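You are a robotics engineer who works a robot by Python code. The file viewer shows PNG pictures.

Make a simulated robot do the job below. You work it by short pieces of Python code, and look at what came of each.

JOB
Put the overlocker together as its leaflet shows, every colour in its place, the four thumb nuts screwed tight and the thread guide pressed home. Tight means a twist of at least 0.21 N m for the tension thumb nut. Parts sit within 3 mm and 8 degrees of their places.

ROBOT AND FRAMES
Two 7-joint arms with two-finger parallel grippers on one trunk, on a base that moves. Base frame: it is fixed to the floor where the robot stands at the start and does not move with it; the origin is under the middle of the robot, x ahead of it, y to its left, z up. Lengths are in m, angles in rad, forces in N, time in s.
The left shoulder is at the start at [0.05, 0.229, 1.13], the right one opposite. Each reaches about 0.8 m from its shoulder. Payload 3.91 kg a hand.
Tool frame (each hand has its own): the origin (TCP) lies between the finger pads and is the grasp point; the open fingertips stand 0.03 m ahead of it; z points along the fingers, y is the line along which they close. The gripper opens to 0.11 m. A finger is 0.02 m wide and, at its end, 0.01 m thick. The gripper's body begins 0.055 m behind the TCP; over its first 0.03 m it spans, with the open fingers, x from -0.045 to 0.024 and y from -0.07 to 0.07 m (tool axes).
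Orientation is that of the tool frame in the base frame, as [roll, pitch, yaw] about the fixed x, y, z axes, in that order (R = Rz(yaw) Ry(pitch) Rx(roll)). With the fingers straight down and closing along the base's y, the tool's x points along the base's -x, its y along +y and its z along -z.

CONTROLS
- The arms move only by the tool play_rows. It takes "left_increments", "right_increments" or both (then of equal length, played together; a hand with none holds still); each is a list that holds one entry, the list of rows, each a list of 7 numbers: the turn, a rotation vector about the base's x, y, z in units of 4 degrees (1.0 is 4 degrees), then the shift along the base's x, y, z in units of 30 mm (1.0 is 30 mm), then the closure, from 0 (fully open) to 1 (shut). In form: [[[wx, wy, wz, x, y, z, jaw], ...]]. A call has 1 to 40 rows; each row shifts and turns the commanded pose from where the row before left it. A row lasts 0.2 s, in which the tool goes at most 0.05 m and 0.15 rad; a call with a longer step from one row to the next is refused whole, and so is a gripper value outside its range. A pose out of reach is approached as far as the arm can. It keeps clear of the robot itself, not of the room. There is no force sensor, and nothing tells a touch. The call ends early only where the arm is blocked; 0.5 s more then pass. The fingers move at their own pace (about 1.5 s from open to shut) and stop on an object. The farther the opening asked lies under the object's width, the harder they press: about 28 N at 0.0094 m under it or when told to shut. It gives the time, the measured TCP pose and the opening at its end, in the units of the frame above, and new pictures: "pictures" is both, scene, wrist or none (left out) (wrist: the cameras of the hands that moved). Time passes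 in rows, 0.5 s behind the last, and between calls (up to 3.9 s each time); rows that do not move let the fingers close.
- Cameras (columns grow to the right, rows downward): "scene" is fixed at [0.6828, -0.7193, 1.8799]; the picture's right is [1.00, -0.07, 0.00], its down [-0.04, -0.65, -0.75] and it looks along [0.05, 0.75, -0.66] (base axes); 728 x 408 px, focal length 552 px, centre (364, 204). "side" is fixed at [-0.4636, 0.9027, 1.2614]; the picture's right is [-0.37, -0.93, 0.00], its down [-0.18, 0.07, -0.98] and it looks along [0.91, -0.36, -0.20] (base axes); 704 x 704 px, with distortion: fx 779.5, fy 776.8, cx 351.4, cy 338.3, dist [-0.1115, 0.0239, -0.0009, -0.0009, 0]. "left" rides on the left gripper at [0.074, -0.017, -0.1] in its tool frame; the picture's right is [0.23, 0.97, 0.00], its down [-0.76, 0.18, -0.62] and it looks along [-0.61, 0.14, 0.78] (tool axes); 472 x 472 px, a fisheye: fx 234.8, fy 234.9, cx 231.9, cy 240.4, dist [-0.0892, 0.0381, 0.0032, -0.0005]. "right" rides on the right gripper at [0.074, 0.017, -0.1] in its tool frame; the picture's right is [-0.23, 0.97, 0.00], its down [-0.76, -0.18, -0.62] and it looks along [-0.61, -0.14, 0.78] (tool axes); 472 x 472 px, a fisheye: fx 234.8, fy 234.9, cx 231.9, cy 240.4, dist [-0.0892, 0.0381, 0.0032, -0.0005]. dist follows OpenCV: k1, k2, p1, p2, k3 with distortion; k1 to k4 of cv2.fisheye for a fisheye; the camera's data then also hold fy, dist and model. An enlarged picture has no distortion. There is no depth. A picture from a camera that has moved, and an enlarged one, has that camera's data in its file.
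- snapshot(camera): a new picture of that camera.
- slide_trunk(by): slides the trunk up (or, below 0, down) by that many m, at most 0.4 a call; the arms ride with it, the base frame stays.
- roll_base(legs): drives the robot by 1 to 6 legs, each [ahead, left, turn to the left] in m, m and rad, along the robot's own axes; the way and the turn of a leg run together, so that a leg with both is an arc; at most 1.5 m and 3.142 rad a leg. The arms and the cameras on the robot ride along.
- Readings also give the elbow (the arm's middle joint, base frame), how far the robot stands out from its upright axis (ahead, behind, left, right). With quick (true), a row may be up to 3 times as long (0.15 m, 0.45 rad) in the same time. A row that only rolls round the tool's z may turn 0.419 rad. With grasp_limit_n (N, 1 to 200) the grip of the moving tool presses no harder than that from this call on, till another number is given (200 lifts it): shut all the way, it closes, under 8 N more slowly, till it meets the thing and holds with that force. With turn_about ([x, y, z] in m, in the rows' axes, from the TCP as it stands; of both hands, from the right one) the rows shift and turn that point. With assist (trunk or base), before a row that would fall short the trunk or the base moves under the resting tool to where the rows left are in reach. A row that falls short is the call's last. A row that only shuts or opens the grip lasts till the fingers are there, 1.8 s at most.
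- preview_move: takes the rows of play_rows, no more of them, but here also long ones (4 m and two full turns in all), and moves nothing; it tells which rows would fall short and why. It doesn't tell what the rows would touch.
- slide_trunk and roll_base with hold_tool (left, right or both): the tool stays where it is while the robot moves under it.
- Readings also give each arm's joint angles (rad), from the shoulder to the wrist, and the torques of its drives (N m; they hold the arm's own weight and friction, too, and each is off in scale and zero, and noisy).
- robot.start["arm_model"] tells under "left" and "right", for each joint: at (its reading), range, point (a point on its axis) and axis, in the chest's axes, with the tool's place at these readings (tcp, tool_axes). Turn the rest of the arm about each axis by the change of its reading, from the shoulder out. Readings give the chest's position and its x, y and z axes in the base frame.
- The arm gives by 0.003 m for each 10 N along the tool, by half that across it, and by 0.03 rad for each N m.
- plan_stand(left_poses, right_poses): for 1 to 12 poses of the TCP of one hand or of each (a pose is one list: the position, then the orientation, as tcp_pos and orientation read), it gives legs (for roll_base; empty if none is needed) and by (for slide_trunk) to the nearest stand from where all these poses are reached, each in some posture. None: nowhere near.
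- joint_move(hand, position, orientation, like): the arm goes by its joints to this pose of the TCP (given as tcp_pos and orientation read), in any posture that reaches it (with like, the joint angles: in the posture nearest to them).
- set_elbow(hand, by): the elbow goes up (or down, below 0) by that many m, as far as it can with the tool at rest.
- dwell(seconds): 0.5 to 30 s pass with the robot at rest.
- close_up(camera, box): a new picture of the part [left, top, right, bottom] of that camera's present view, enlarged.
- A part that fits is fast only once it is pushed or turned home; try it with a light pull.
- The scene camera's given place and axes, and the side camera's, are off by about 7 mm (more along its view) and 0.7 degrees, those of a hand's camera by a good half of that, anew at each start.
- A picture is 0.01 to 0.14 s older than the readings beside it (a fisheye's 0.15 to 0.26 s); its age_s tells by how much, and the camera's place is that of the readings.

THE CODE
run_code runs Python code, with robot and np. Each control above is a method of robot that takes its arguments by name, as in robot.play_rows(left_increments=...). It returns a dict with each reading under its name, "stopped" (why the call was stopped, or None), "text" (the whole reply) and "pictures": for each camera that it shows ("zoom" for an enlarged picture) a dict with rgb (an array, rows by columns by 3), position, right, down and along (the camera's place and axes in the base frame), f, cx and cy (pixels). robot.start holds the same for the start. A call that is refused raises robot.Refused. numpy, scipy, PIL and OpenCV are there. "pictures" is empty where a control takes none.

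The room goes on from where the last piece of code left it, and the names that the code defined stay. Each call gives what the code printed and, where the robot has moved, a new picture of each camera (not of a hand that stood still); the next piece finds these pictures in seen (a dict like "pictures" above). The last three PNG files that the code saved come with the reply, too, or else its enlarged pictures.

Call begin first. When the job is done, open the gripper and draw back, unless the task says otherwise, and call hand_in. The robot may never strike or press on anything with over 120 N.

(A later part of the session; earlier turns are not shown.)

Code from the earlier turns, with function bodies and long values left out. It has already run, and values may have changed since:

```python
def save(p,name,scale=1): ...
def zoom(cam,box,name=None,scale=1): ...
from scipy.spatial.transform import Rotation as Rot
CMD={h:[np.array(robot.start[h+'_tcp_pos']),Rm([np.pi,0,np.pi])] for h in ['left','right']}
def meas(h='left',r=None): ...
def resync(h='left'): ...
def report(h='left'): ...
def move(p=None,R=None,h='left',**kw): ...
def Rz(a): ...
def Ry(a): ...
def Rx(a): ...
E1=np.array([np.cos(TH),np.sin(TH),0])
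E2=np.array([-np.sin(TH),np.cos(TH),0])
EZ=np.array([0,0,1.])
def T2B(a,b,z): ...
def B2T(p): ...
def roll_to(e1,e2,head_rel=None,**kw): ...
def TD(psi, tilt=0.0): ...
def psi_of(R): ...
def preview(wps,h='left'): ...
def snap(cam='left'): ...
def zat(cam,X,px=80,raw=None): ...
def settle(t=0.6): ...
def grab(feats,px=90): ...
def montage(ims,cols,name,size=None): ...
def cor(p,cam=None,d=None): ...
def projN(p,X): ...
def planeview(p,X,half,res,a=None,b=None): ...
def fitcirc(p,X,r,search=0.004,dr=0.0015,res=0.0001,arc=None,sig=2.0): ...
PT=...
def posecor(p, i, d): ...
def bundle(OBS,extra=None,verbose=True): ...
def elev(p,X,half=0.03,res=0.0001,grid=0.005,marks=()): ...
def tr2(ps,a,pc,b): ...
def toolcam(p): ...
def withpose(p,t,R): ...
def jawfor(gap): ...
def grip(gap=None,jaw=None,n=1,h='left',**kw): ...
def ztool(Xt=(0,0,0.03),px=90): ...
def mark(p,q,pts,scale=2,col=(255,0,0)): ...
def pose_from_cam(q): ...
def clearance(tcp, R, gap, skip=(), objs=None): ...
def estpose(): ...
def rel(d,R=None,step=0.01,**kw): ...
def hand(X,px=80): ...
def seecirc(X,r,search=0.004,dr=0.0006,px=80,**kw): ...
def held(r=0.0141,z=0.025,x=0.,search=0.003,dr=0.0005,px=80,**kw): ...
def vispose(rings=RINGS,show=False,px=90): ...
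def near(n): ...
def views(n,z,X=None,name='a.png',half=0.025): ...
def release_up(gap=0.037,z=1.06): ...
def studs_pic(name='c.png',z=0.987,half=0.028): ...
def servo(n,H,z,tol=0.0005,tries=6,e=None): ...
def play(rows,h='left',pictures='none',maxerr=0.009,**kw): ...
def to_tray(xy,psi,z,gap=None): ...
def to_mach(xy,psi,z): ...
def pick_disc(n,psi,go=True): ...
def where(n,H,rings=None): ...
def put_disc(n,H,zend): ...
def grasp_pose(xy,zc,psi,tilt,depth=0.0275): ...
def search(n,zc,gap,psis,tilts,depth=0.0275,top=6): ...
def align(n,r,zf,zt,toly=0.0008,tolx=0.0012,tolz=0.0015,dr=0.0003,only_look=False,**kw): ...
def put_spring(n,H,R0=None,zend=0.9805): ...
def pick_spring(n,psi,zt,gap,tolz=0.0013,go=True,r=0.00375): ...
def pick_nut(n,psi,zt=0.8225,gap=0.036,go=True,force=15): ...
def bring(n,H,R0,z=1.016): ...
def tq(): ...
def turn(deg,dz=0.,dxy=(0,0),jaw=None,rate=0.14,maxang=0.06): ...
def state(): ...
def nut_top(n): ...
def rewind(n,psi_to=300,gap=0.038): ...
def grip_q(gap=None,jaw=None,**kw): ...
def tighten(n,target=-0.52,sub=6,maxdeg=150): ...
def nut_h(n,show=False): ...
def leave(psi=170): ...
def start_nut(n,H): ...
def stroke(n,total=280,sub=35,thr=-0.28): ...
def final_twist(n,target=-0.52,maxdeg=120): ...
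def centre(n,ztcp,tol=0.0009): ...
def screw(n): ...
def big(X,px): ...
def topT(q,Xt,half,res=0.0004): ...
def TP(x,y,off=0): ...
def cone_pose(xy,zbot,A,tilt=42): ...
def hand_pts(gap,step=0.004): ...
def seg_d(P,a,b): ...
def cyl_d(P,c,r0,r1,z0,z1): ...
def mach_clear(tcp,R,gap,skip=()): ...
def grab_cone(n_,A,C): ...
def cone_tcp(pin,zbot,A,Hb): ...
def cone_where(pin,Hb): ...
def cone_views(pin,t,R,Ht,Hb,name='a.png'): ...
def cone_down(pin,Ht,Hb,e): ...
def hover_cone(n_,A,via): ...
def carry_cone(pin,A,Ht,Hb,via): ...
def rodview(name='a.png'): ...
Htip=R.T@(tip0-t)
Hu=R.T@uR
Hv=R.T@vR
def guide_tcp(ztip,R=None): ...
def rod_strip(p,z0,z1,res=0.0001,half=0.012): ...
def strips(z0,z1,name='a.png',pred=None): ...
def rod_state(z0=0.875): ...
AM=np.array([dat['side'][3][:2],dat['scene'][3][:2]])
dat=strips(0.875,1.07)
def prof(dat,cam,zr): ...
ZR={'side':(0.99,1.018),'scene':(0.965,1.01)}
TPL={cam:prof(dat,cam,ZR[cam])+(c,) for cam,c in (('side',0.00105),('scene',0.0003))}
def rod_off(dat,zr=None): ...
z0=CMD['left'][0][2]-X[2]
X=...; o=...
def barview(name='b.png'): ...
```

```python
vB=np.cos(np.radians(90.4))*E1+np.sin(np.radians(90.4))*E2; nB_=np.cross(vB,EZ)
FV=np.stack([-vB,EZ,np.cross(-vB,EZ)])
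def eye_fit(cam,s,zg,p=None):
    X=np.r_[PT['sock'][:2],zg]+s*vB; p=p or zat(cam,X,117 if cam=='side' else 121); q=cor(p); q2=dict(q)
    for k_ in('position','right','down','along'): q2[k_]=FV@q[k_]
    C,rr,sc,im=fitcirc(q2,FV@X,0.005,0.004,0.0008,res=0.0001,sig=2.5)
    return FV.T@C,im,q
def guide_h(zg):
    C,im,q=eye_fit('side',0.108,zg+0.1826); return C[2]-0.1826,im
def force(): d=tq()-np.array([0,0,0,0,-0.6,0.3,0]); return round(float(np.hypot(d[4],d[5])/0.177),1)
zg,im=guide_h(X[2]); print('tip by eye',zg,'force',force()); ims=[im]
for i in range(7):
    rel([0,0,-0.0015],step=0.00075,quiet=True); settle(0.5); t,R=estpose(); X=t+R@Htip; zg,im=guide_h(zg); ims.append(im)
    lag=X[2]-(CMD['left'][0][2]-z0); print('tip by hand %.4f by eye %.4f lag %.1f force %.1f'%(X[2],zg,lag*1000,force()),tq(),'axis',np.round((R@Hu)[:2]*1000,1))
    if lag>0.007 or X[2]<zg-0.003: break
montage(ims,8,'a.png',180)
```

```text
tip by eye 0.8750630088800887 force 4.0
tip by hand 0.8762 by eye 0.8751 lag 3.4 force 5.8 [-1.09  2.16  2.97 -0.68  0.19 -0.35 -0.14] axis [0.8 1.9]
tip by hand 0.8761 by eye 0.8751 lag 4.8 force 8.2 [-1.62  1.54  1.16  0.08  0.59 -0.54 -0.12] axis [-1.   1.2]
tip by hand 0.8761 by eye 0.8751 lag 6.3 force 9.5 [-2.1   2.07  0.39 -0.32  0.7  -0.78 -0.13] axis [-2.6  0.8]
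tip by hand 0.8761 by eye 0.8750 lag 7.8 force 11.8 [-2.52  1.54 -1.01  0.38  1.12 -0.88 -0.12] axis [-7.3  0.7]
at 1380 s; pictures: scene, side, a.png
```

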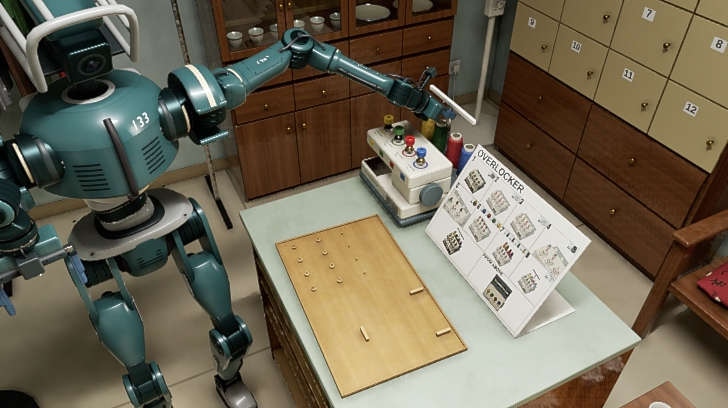

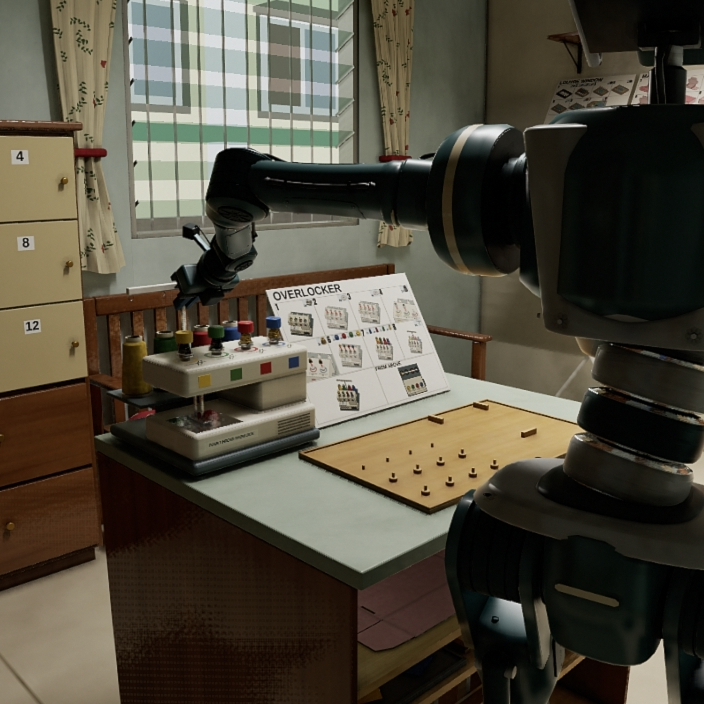

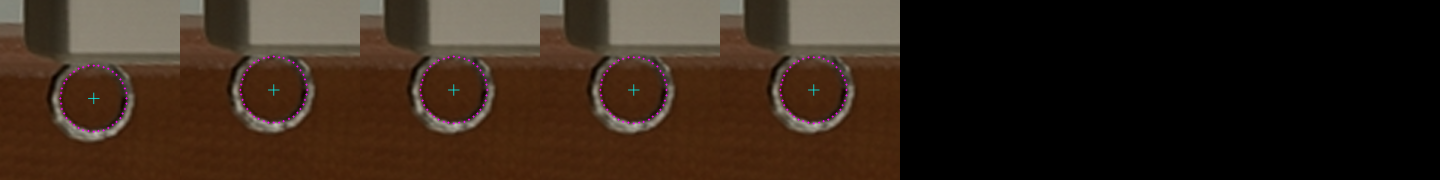

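```python
for dz in (0.004,0.003,0.002,0.0015,0.0015):
    rel([0,0,dz],step=0.001,quiet=True); settle(0.5); t,R=estpose(); X=t+R@Htip; zg,im=guide_h(zg)
    lag=X[2]-(CMD['left'][0][2]-z0); print('tip by hand %.4f by eye %.4f lag %.1f force %.1f'%(X[2],zg,lag*1000,force()),tq())
    if zg>0.8765: break
pl=zoom('scene',[440,225,470,258]); save(pl,'a.png',1.5)
pl=zoom('side',[330,375,366,415]); save(pl,'b.png',1.5)
```

```text
tip by hand 0.8761 by eye 0.8751 lag 3.8 force 6.6 [-1.24  1.64  2.69 -0.73  0.31 -0.44 -0.17]
tip by hand 0.8758 by eye 0.8751 lag 0.5 force 3.1 [-0.18  2.88  5.5  -2.21 -0.4  -0.22 -0.19]
tip by hand 0.8760 by eye 0.8751 lag -1.3 force 3.6 [ 0.84  4.33  8.14 -3.66 -1.18  0.05 -0.21]
tip by hand 0.8805 by eye 0.8786 lag 1.7 force 2.1 [ 0.06  2.62  5.35 -1.81 -0.61 -0.08 -0.2 ]
at 1386 s; pictures: scene, left, side, a.png, b.png
```

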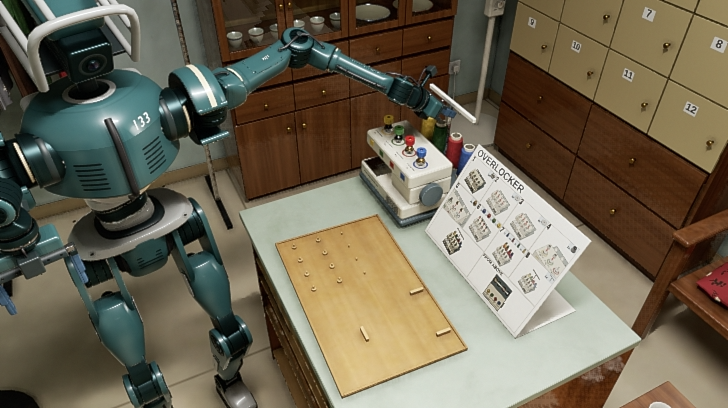

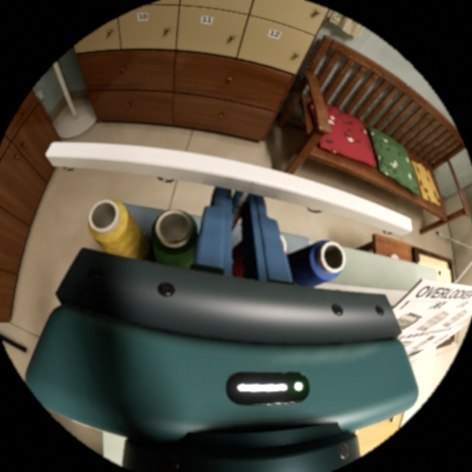

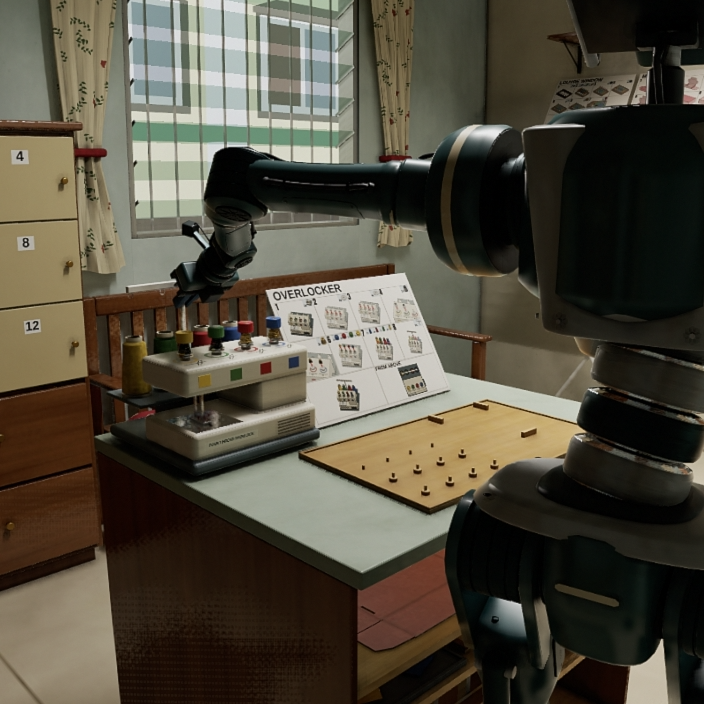

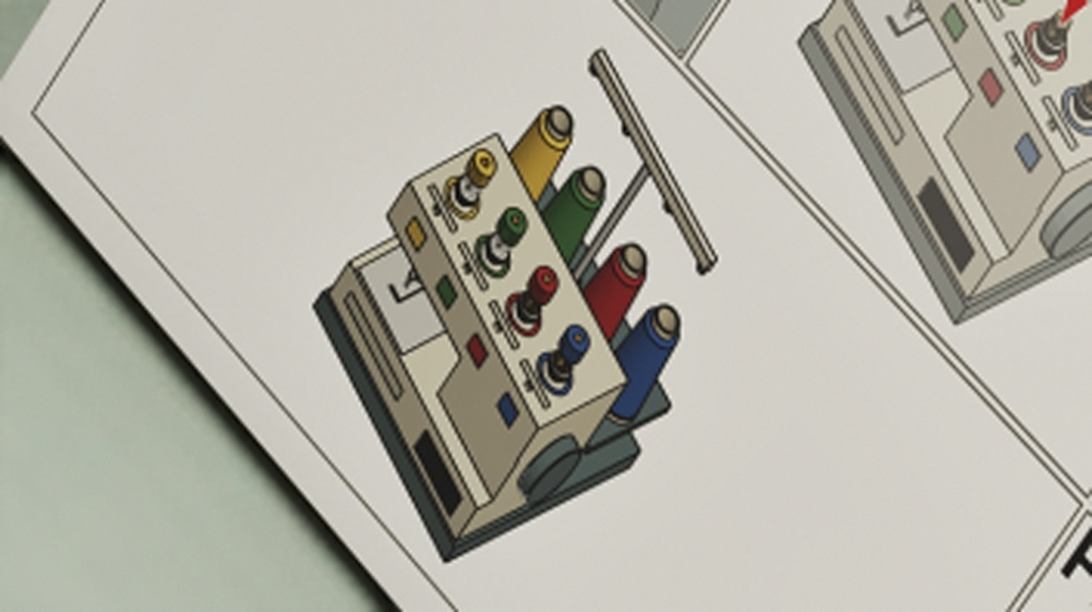

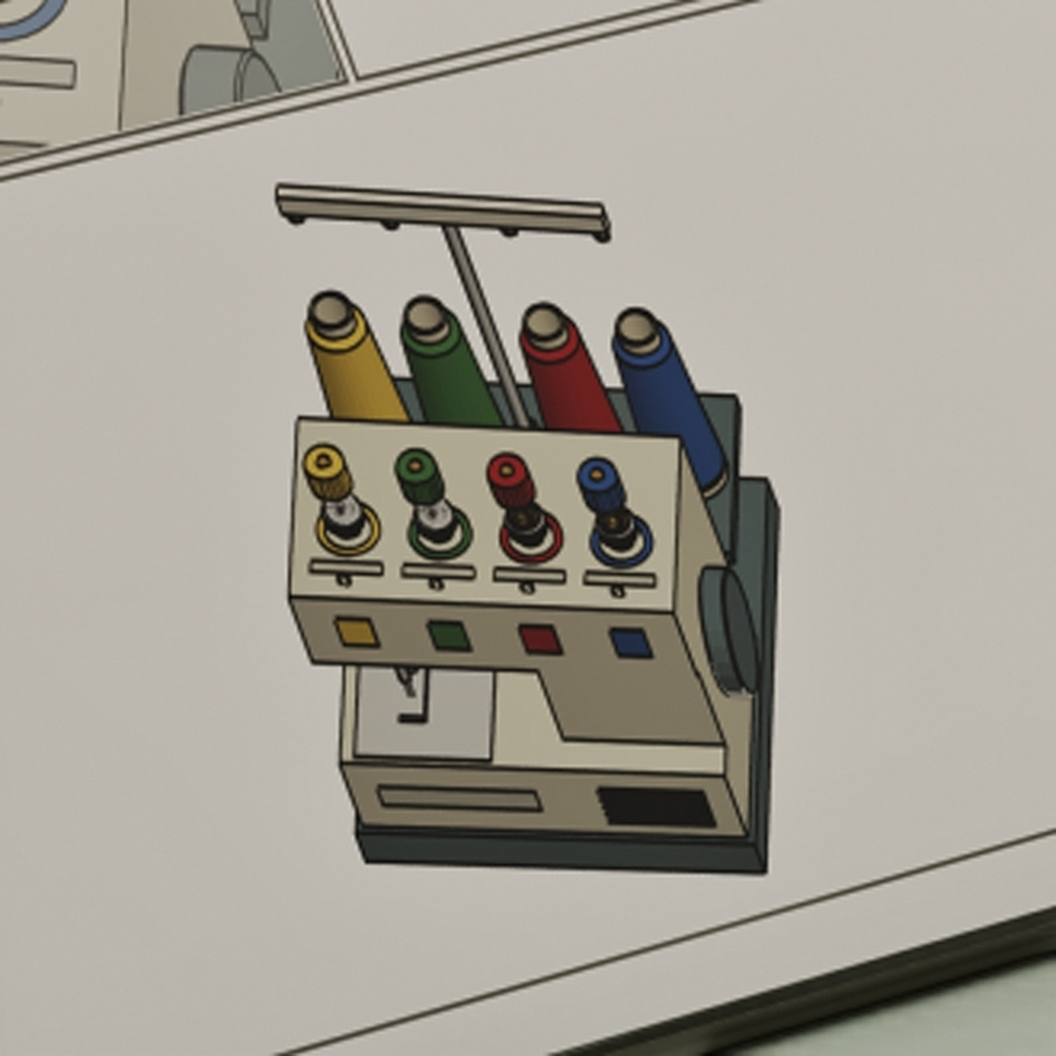

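```python
print(zg, z0, Htip, Hu, Hv)
print(CMD)
print(meas())
```

```text
0.8786146755467553 0.1736214852651261 [-0.1331 -0.0002  0.1084] [ 0.8386 -0.0016 -0.5447] [-0.0016 -1.      0.0005]
{'left': [array([0.9941, 0.6671, 1.0524]), array([[ 0.5021,  0.3875,  0.7731],
       [ 0.2111, -0.9219,  0.325 ],
       [ 0.8387,  0.    , -0.5446]])], 'right': [array([ 0.1413, -0.0399,  1.1482]), array([[-0.5574,  0.8303, -0.0012],
       [ 0.8303,  0.5574,  0.0028],
       [ 0.003 ,  0.0006, -1.    ]])]}
(array([0.994 , 0.6673, 1.0516]), array([[ 0.5011,  0.3869,  0.7741],
       [ 0.213 , -0.9221,  0.323 ],
       [ 0.8388,  0.003 , -0.5445]]))
at 1386 s; pictures: none, as the robot has not moved
```

```python
settle()
a=robot.snapshot(camera='scene')['pictures']['scene']['rgb']; b=robot.snapshot(camera='side')['pictures']['side']['rgb']; c=robot.snapshot(camera='left')['pictures']['left']['rgb']
from PIL import Image
Image.fromarray(a).save('a.png'); Image.fromarray(b).save('b.png'); Image.fromarray(c).save('c.png')
print(force(), tq())
```

```text
2.3 [-0.23  2.47  5.34 -1.83 -0.49 -0.09 -0.24]
at 1386 s; pictures: scene, side, a.png, b.png, c.png
```

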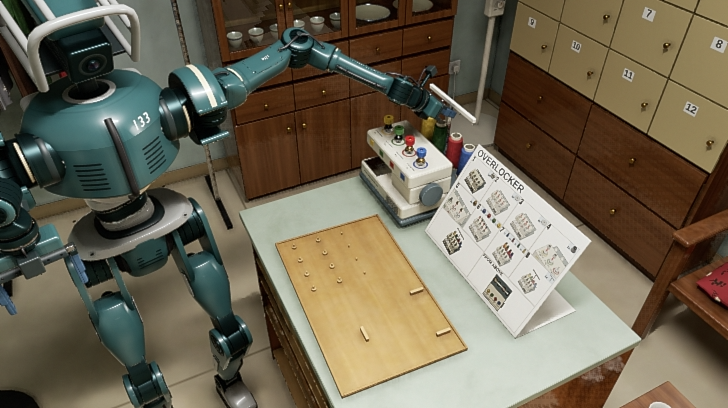

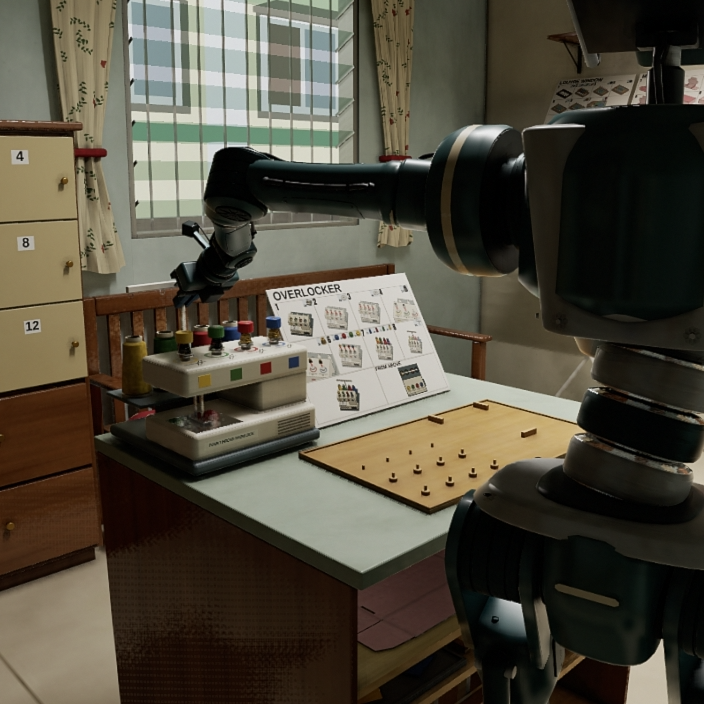

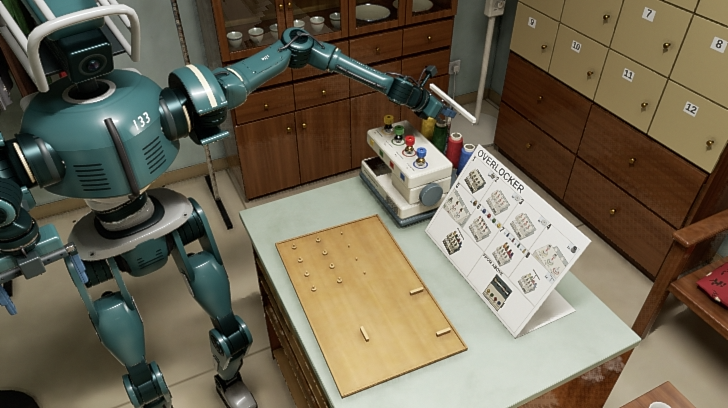

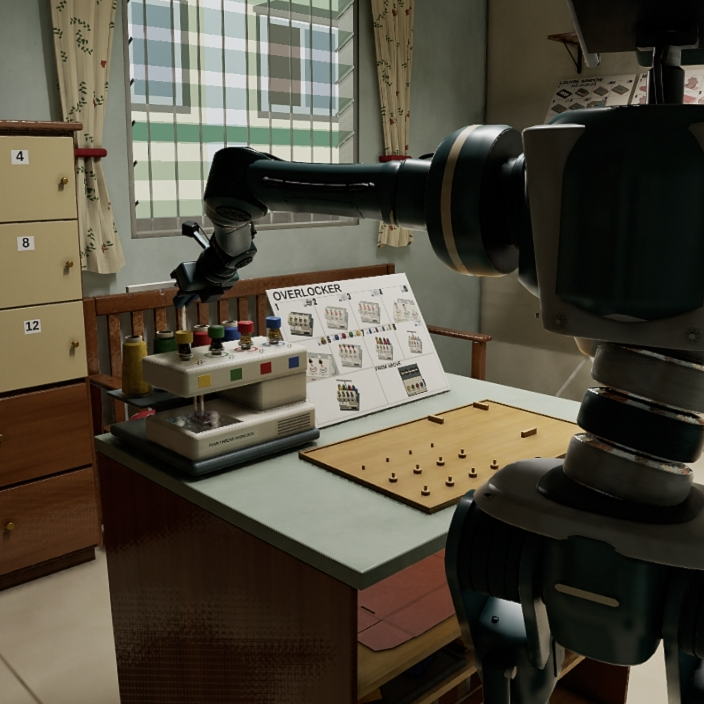

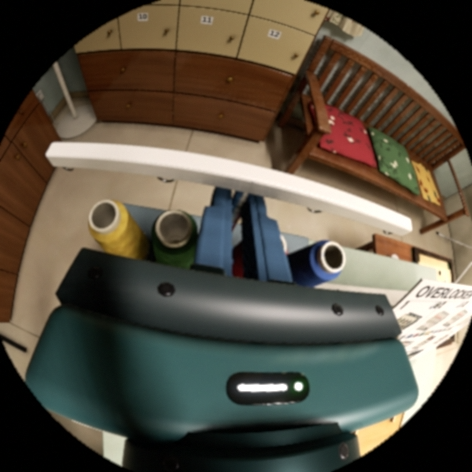

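```python
p1=zoom('side',[392,322,438,368]); p2=zoom('side',[326,372,372,418]); p3=zoom('scene',[500,245,580,290])
montage([p1,p2],2,'a.png'); save(p3,'b.png')
```

```text
at 1386 s; pictures: a.png, b.png
```

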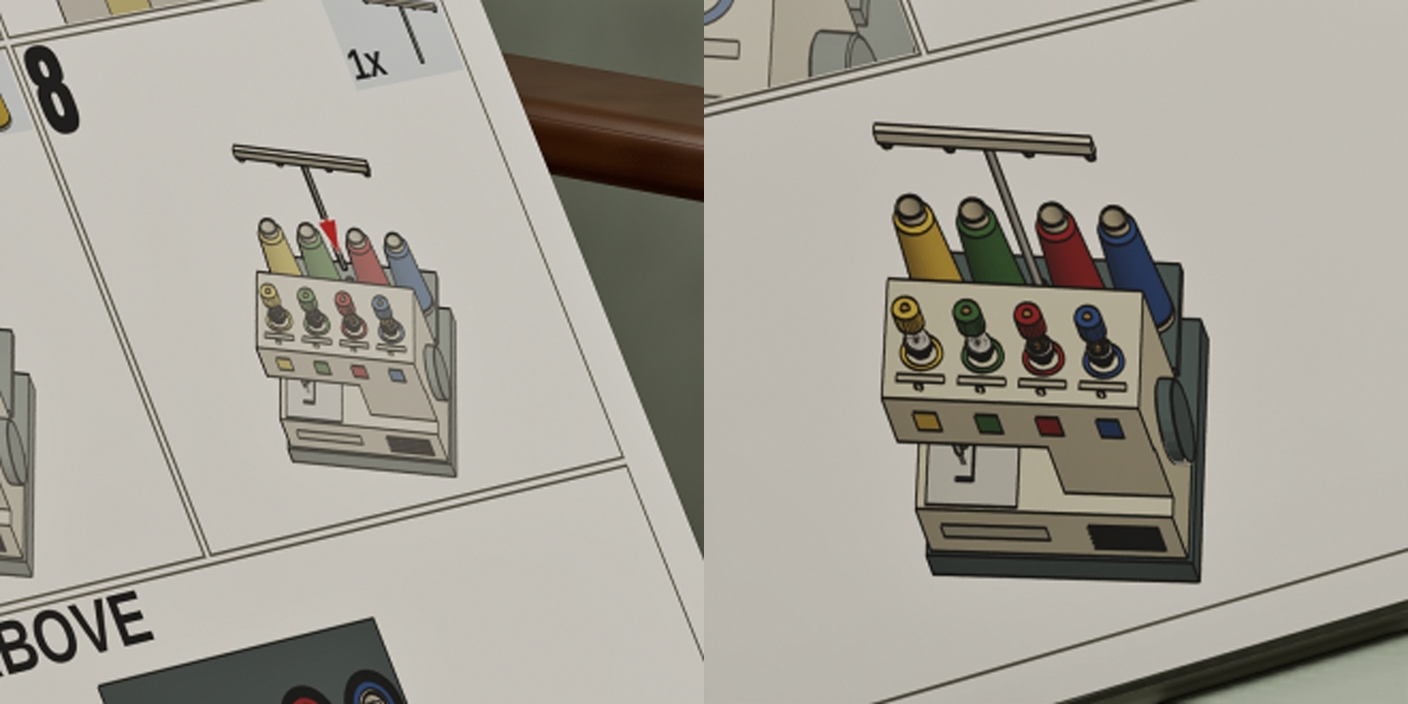

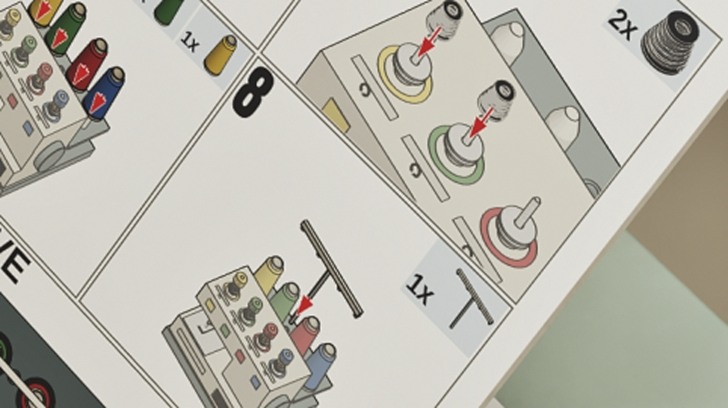

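```python
log=[]
for k in range(8):
    rel([0,0,-0.002],step=0.002,quiet=True,maxerr=0.016)
    settle(0.5)
    zg,im=guide_h(zg-0.0005 if k<2 else zg)
    p,R=meas()
    print(k,'cmd z',round(CMD['left'][0][2],4),'meas',np.round(p,4),'tip',round(zg,4),'lag',round((zg-(CMD['left'][0][2]-z0))*1000,1),'F',force(),tq())
    log.append(im)
    if force()>22: break
montage(log,4,'a.png')
```

```text
0 cmd z 1.0504 meas [0.9936 0.6671 1.049 ] tip 0.8765 lag -0.2 F 2.8 [-0.4   2.49  5.22 -1.8  -0.43 -0.17 -0.27]
1 cmd z 1.0484 meas [0.9942 0.6663 1.0483] tip 0.875 lag 0.2 F 3.7 [-0.44  3.35  4.73 -1.94 -0.3  -0.29 -0.17]
2 cmd z 1.0464 meas [0.9942 0.6663 1.0483] tip 0.875 lag 2.3 F 6.0 [-1.15  2.34  2.86 -0.63  0.23 -0.36 -0.14]
3 cmd z 1.0444 meas [0.9941 0.6663 1.0483] tip 0.875 lag 4.2 F 8.4 [-1.64  1.64  1.08  0.2   0.63 -0.52 -0.13]
4 cmd z 1.0424 meas [0.9941 0.6663 1.0482] tip 0.8751 lag 6.3 F 9.6 [-1.93  1.4   0.27  0.57  0.84 -0.61 -0.15]
5 cmd z 1.0404 meas [0.994  0.6663 1.048 ] tip 0.875 lag 8.2 F 13.4 [-2.82  0.43 -1.91  1.54  1.52 -0.76 -0.14]
6 cmd z 1.0384 meas [0.9939 0.6662 1.0479] tip 0.8751 lag 10.3 F 15.0 [-3.26 -0.1  -3.17  2.05  1.83 -0.79 -0.12]
7 cmd z 1.0364 meas [0.9938 0.6669 1.0472] tip 0.875 lag 12.2 F 17.2 [-3.72 -0.64 -4.35  2.67  2.24 -0.8  -0.12]
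at 1394 s; pictures: scene, left, side, a.png
```

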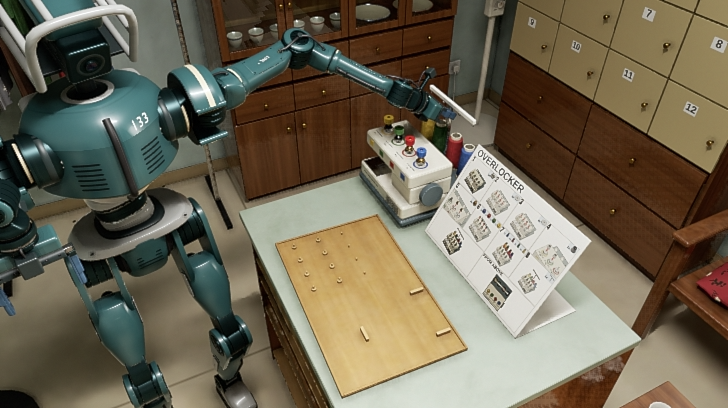

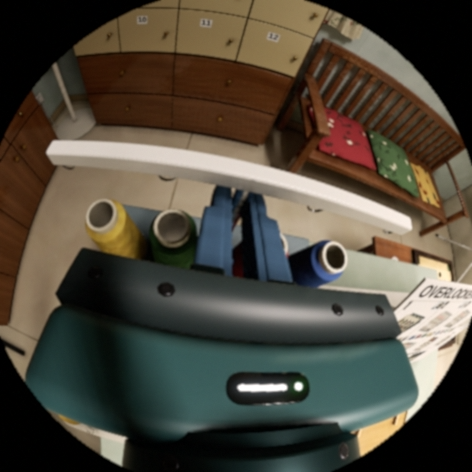

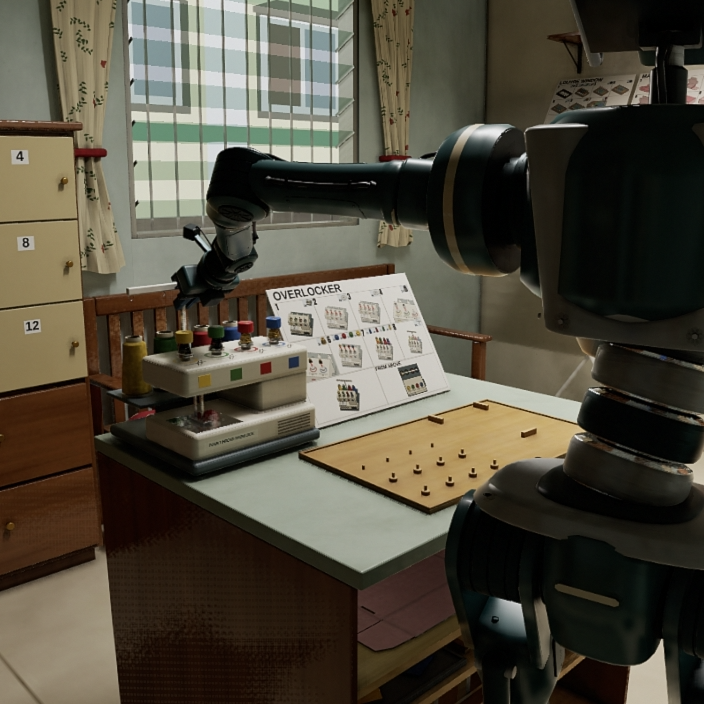

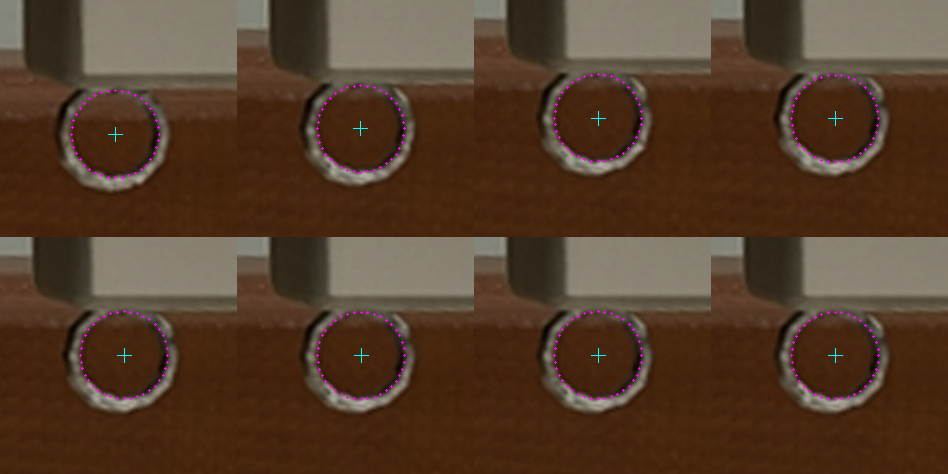

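```python
log=[]
for k in range(5):
    rel([0,0,-0.002],step=0.002,quiet=True,maxerr=0.026,maxang=0.12) if False else None
    break
p,R=meas(); print(np.degrees(Rot.from_matrix(R@CMD['left'][1].T).as_rotvec()))
for k in range(4):
    rel([0,0,-0.002],step=0.002,quiet=True,maxerr=0.026)
    settle(0.5)
    zg,im=guide_h(zg)
    p,R=meas()
    print(k,'cmd z',round(CMD['left'][0][2],4),'meas',np.round(p,4),'tip',round(zg,4),'lag',round((zg-(CMD['left'][0][2]-z0))*1000,1),'F',force(),tq(),np.round(np.degrees(Rot.from_matrix(R@CMD['left'][1].T).as_rotvec()),2))
    log.append(im)
    if force()>28 or np.linalg.norm(Rot.from_matrix(R@CMD['left'][1].T).as_rotvec())>0.052: break
montage(log,4,'a.png')
```

```text
[ 0.3541 -1.0423  0.1075]
0 cmd z 1.0344 meas [0.9937 0.6669 1.0468] tip 0.8751 lag 14.3 F 18.8 [-4.31 -0.58 -5.48  2.45  2.47 -0.99 -0.1 ] [ 0.42 -1.45 -0.15]
1 cmd z 1.0324 meas [0.9932 0.6666 1.0436] tip 0.875 lag 16.2 F 18.9 [-4.31 -1.39 -5.49  2.85  2.57 -0.75 -0.12] [ 0.5  -1.48 -0.06]
2 cmd z 1.0304 meas [0.9935 0.667  1.042 ] tip 0.875 lag 18.2 F 18.8 [-4.4  -1.48 -5.47  2.86  2.57 -0.69 -0.1 ] [ 0.49 -1.61 -0.04]
3 cmd z 1.0284 meas [0.9936 0.6667 1.0408] tip 0.875 lag 20.2 F 18.0 [-4.28 -1.07 -5.37  2.18  2.42 -0.71 -0.09] [ 0.48 -1.49 -0.05]
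at 1398 s; pictures: scene, left, side, a.png
```

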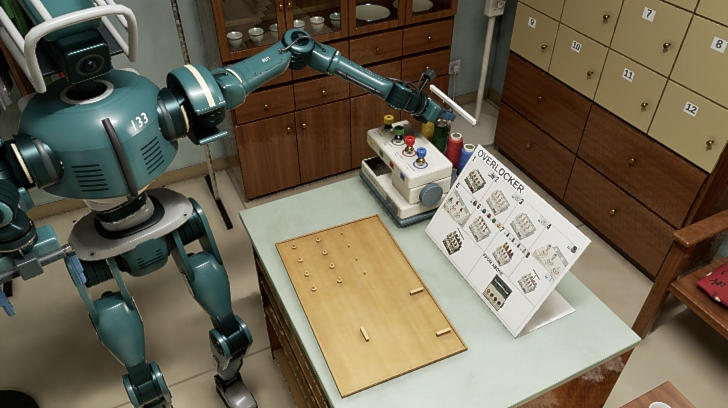

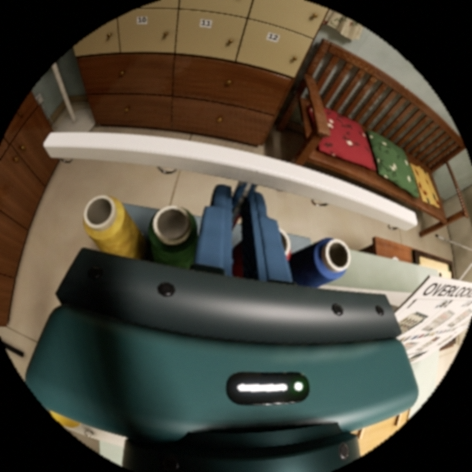

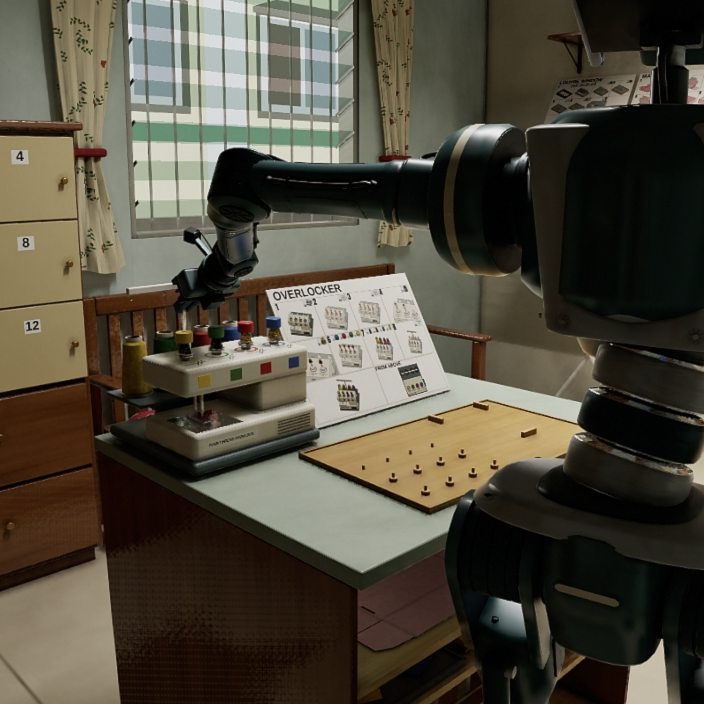

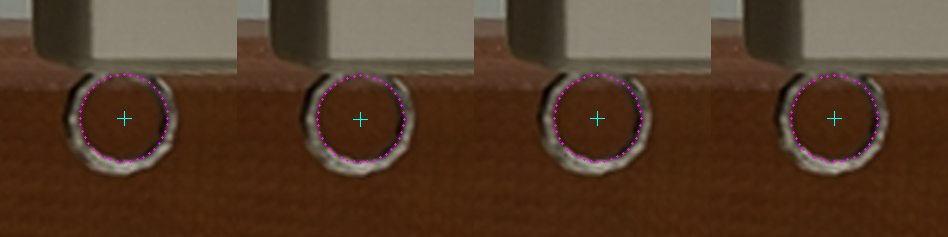

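```python
rel([0,0,0.006],step=0.002,quiet=True,maxerr=0.026)
rel([0,0,0.005],step=0.002,quiet=True,maxerr=0.026)
log=[]
for k in range(8):
    settle(0.5)
    zg,im=guide_h(zg)
    p,R=meas()
    print(k,'cmd z',round(CMD['left'][0][2],4),'meas',np.round(p,4),'tip',round(zg,4),'F',force(),tq())
    log.append(im)
    if zg>0.8756 or k==7: break
    rel([0,0,0.001],step=0.001,quiet=True,maxerr=0.026)
montage(log,4,'a.png')
```

```text
0 cmd z 1.0394 meas [0.9938 0.6668 1.041 ] tip 0.8751 F 6.2 [-1.33  1.51  2.76 -1.62  0.26 -0.38 -0.17]
1 cmd z 1.0404 meas [0.9938 0.6668 1.041 ] tip 0.8751 F 5.2 [-1.03  1.86  3.34 -1.91  0.05 -0.36 -0.18]
2 cmd z 1.0414 meas [0.9939 0.6668 1.0411] tip 0.8751 F 3.5 [-0.47  2.83  5.15 -2.93 -0.42 -0.29 -0.18]
3 cmd z 1.0424 meas [0.9939 0.6669 1.0412] tip 0.8751 F 3.1 [-0.2   3.12  5.76 -3.35 -0.63 -0.25 -0.18]
4 cmd z 1.0434 meas [0.994  0.6669 1.0412] tip 0.8751 F 2.9 [ 0.07  3.42  6.53 -3.56 -0.83 -0.16 -0.2 ]
5 cmd z 1.0444 meas [0.994  0.6669 1.0412] tip 0.8751 F 3.5 [ 0.42  3.79  7.24 -3.86 -1.06 -0.11 -0.2 ]
6 cmd z 1.0454 meas [0.9941 0.6669 1.0413] tip 0.8751 F 4.1 [ 0.64  3.98  8.01 -4.23 -1.25 -0.04 -0.22]
7 cmd z 1.0464 meas [0.9941 0.6669 1.0413] tip 0.8751 F 4.1 [ 0.72  4.3   7.94 -4.19 -1.25 -0.02 -0.22]
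at 1406 s; pictures: scene, right, side, a.png
```

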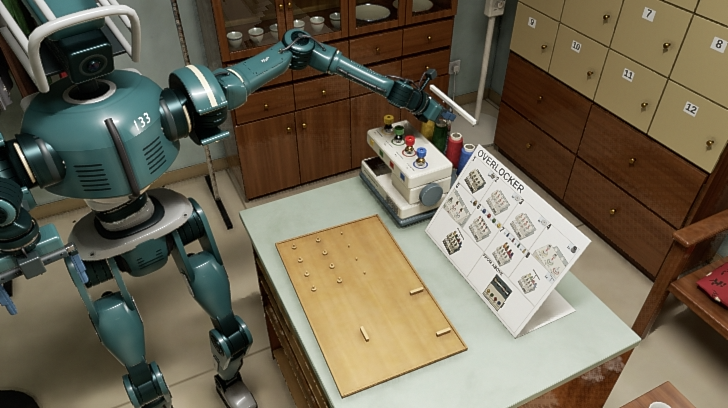

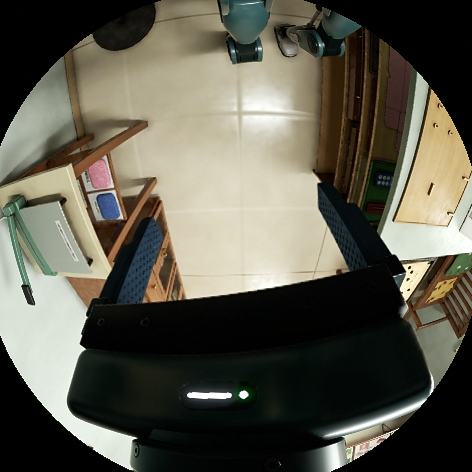

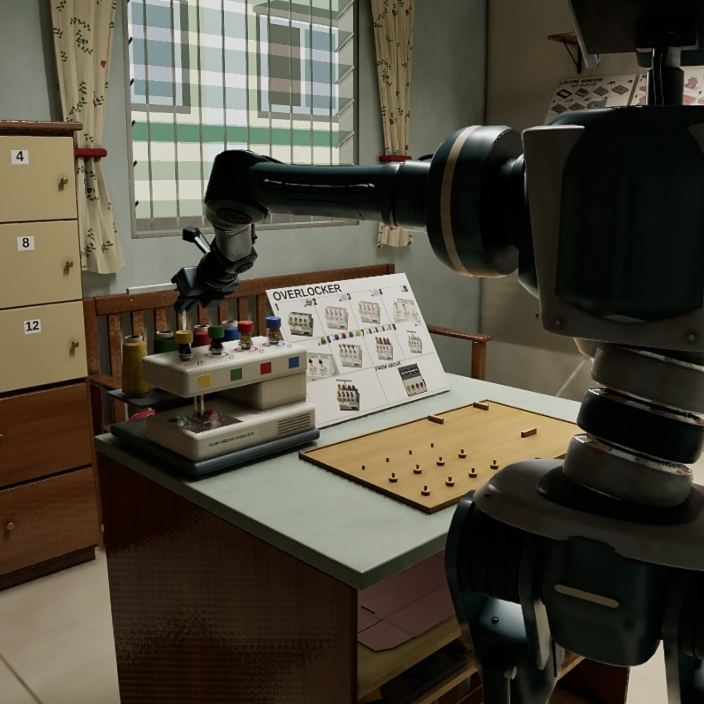

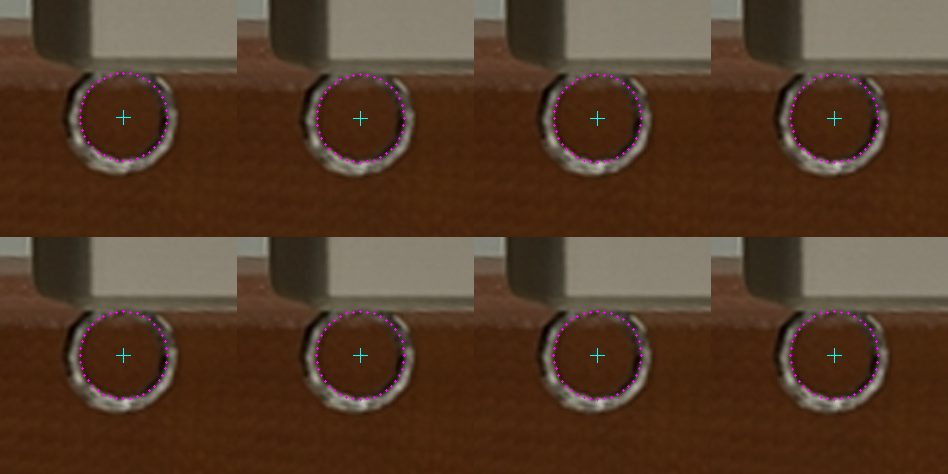

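```python
log=[]
for k in range(4):
    rel([0,0,0.001],step=0.001,quiet=True,maxerr=0.026)
    settle(0.5)
    zg,im=guide_h(zg)
    p,R=meas()
    print(k,'cmd z',round(CMD['left'][0][2],4),'meas',np.round(p,4),'tip',round(zg,4),'F',force(),tq())
    log.append(im)
    if zg>0.8756 or p[2]>1.043: break
montage(log,4,'a.png')
```

```text
0 cmd z 1.0474 meas [0.9941 0.6669 1.0413] tip 0.8751 F 5.0 [ 0.89  4.42  8.63 -4.55 -1.44  0.02 -0.22]
1 cmd z 1.0484 meas [0.995  0.6672 1.0456] tip 0.8797 F 1.3 [ 0.16  1.89  5.83 -2.07 -0.67  0.08 -0.19]
at 1408 s; pictures: scene, left, side, a.png
```

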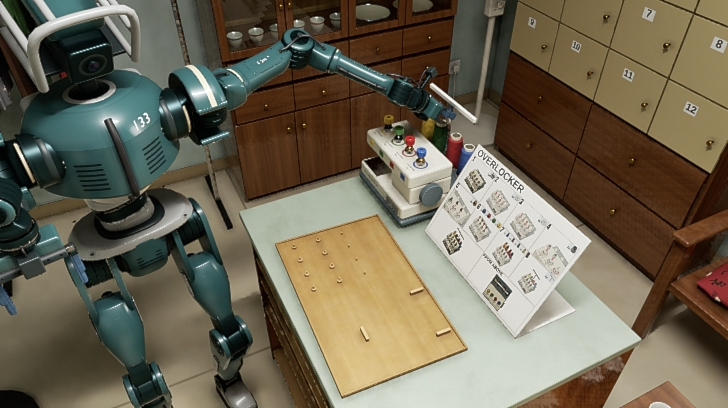

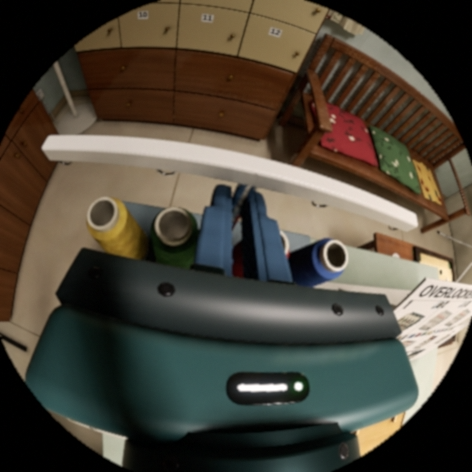

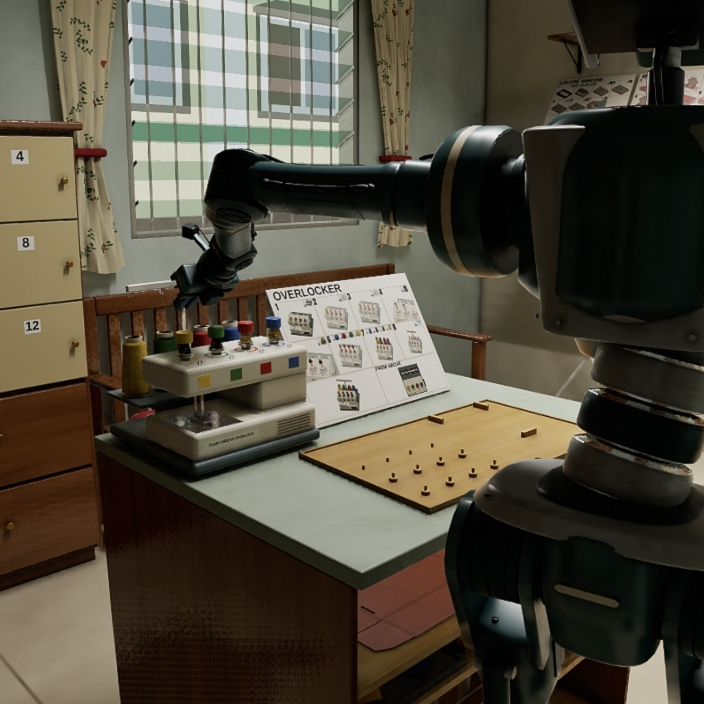

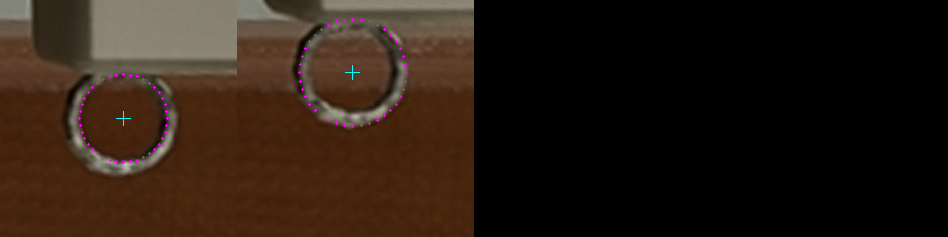

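```python
log=[]
zg=0.8797
for k in range(11):
    rel([0,0,-0.001],step=0.001,quiet=True,maxerr=0.026)
    settle(0.5)
    p,R=meas()
    zg,im=guide_h(0.875+max(0,p[2]-1.0412))
    print(k,'cmd z',round(CMD['left'][0][2],4),'meas',np.round(p,4),'tip',round(zg,4),'F',force(),tq())
    log.append(im)
montage(log,4,'a.png')
```

```text
0 cmd z 1.0474 meas [0.995  0.6671 1.0452] tip 0.8798 F 0.9 [ 0.21  2.04  5.97 -2.07 -0.59  0.14 -0.21]
1 cmd z 1.0464 meas [0.9945 0.6666 1.0461] tip 0.8784 F 0.9 [ 0.07  2.07  5.93 -2.03 -0.63  0.15 -0.19]
2 cmd z 1.0454 meas [0.9942 0.6668 1.0432] tip 0.8772 F 0.9 [ 0.23  1.95  5.9  -1.96 -0.65  0.15 -0.17]
3 cmd z 1.0444 meas [0.9928 0.6686 1.0426] tip 0.8764 F 3.0 [-0.62  2.37  5.49 -2.16 -0.81 -0.19 -0.25]
4 cmd z 1.0434 meas [0.9938 0.6666 1.0427] tip 0.8751 F 4.2 [-0.24  4.18  5.33 -3.25 -0.78 -0.42 -0.23]
5 cmd z 1.0424 meas [0.9938 0.6666 1.0427] tip 0.8751 F 3.9 [-0.36  3.93  4.86 -3.03 -0.63 -0.39 -0.21]
6 cmd z 1.0414 meas [0.9938 0.6666 1.0427] tip 0.8751 F 4.6 [-0.81  3.61  3.95 -2.59 -0.41 -0.5  -0.2 ]
7 cmd z 1.0404 meas [0.9938 0.6666 1.0427] tip 0.875 F 5.4 [-1.13  3.39  3.07 -2.16 -0.21 -0.58 -0.19]
8 cmd z 1.0394 meas [0.9938 0.6666 1.0426] tip 0.8751 F 6.2 [-1.28  3.04  2.31 -1.78  0.   -0.62 -0.19]
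9 cmd z 1.0384 meas [0.9937 0.6666 1.0425] tip 0.875 F 8.4 [-1.82  2.45  0.79 -1.07  0.44 -0.76 -0.16]
10 cmd z 1.0374 meas [0.9937 0.6666 1.0425] tip 0.875 F 7.9 [-1.85  1.88  0.67 -1.12  0.46 -0.62 -0.16]
at 1419 s; pictures: scene, left, side, a.png
```

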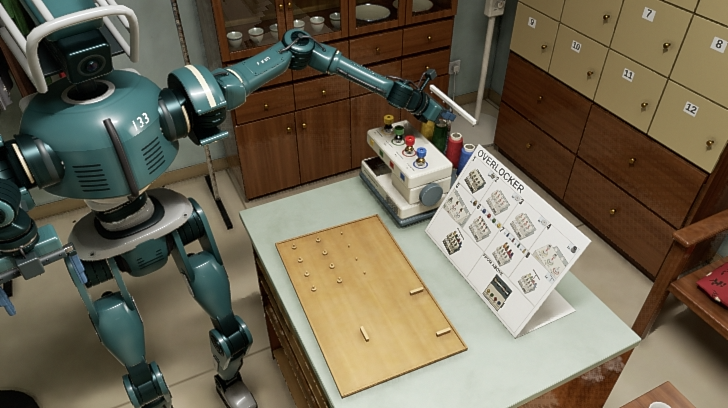

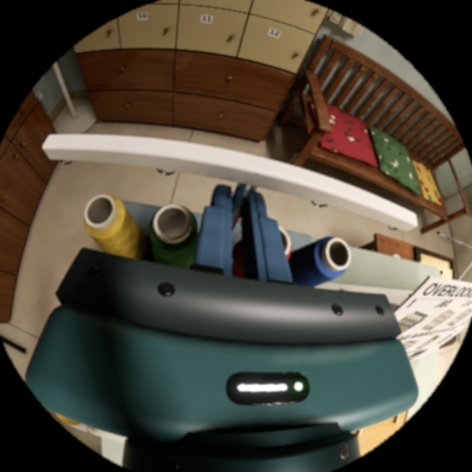

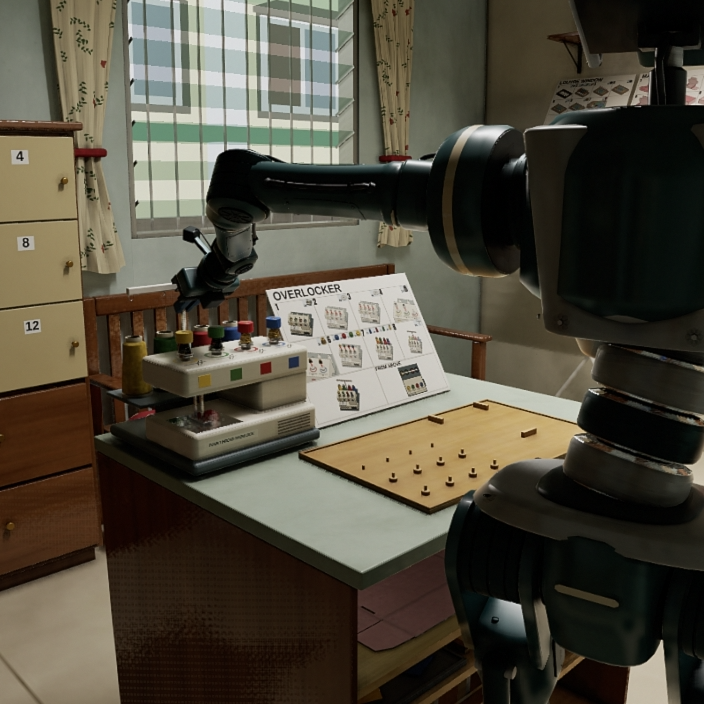

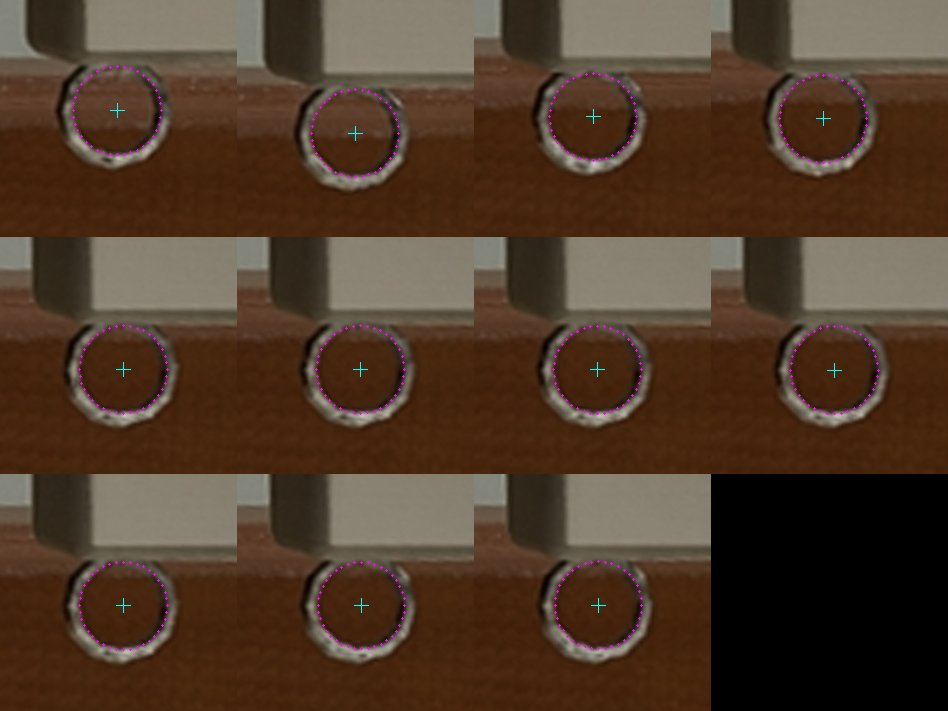

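```python
rel([0,0,-0.005],step=0.002,quiet=True,maxerr=0.026); settle(0.5); print(force(),tq(),guide_h(0.875)[0])
rel([0,0,0.0095],step=0.002,quiet=True,maxerr=0.026); settle(0.5); print(force(),tq(),guide_h(0.875)[0])
grip(0.018,n=2)
settle(0.5); print(guide_h(0.875)[0],tq())
R=CMD['left'][1]
rel(-R[:,2]*0.06,step=0.01)
settle(0.5); zg,im=guide_h(0.875); print(zg,tq())
barview('b.png')
```

```text
13.8 [-3.28  1.14 -2.71  0.5   1.49 -0.96 -0.15] 0.8749516666666667
4.3 [-0.53  3.54  5.13 -3.51 -0.58 -0.46 -0.23] 0.8750666666666668
t 1422.8 left p [0.9941 0.6686 1.0409] err mm [-0.   1.5 -1. ] rot err [-0.002  0.001 -0.001] gap 0.0176 q [ 1.31  1.91 -1.79  1.24  0.69 -0.59 -1.7 ] tq [-0.4   1.67  5.74 -1.81 -0.4   0.09 -0.21] stop None
0.8750666666666668 [ 0.23  1.84  5.43 -1.86 -0.5   0.15 -0.15]
t 1425.2 left p [0.9469 0.6486 1.074 ] err mm [-0.9  1.  -0.6] rot err [-0.003  0.001 -0.003] gap 0.0176 q [ 1.3   2.08 -1.67  1.55  0.64 -0.76 -1.69] tq [-1.43  1.55  6.24 -1.54 -0.56  0.16 -0.18] stop None
0.8750183333333333 [-1.04  1.48  6.29 -1.3  -0.61  0.14 -0.18]
at 1426 s; pictures: scene, left, side, b.png
```

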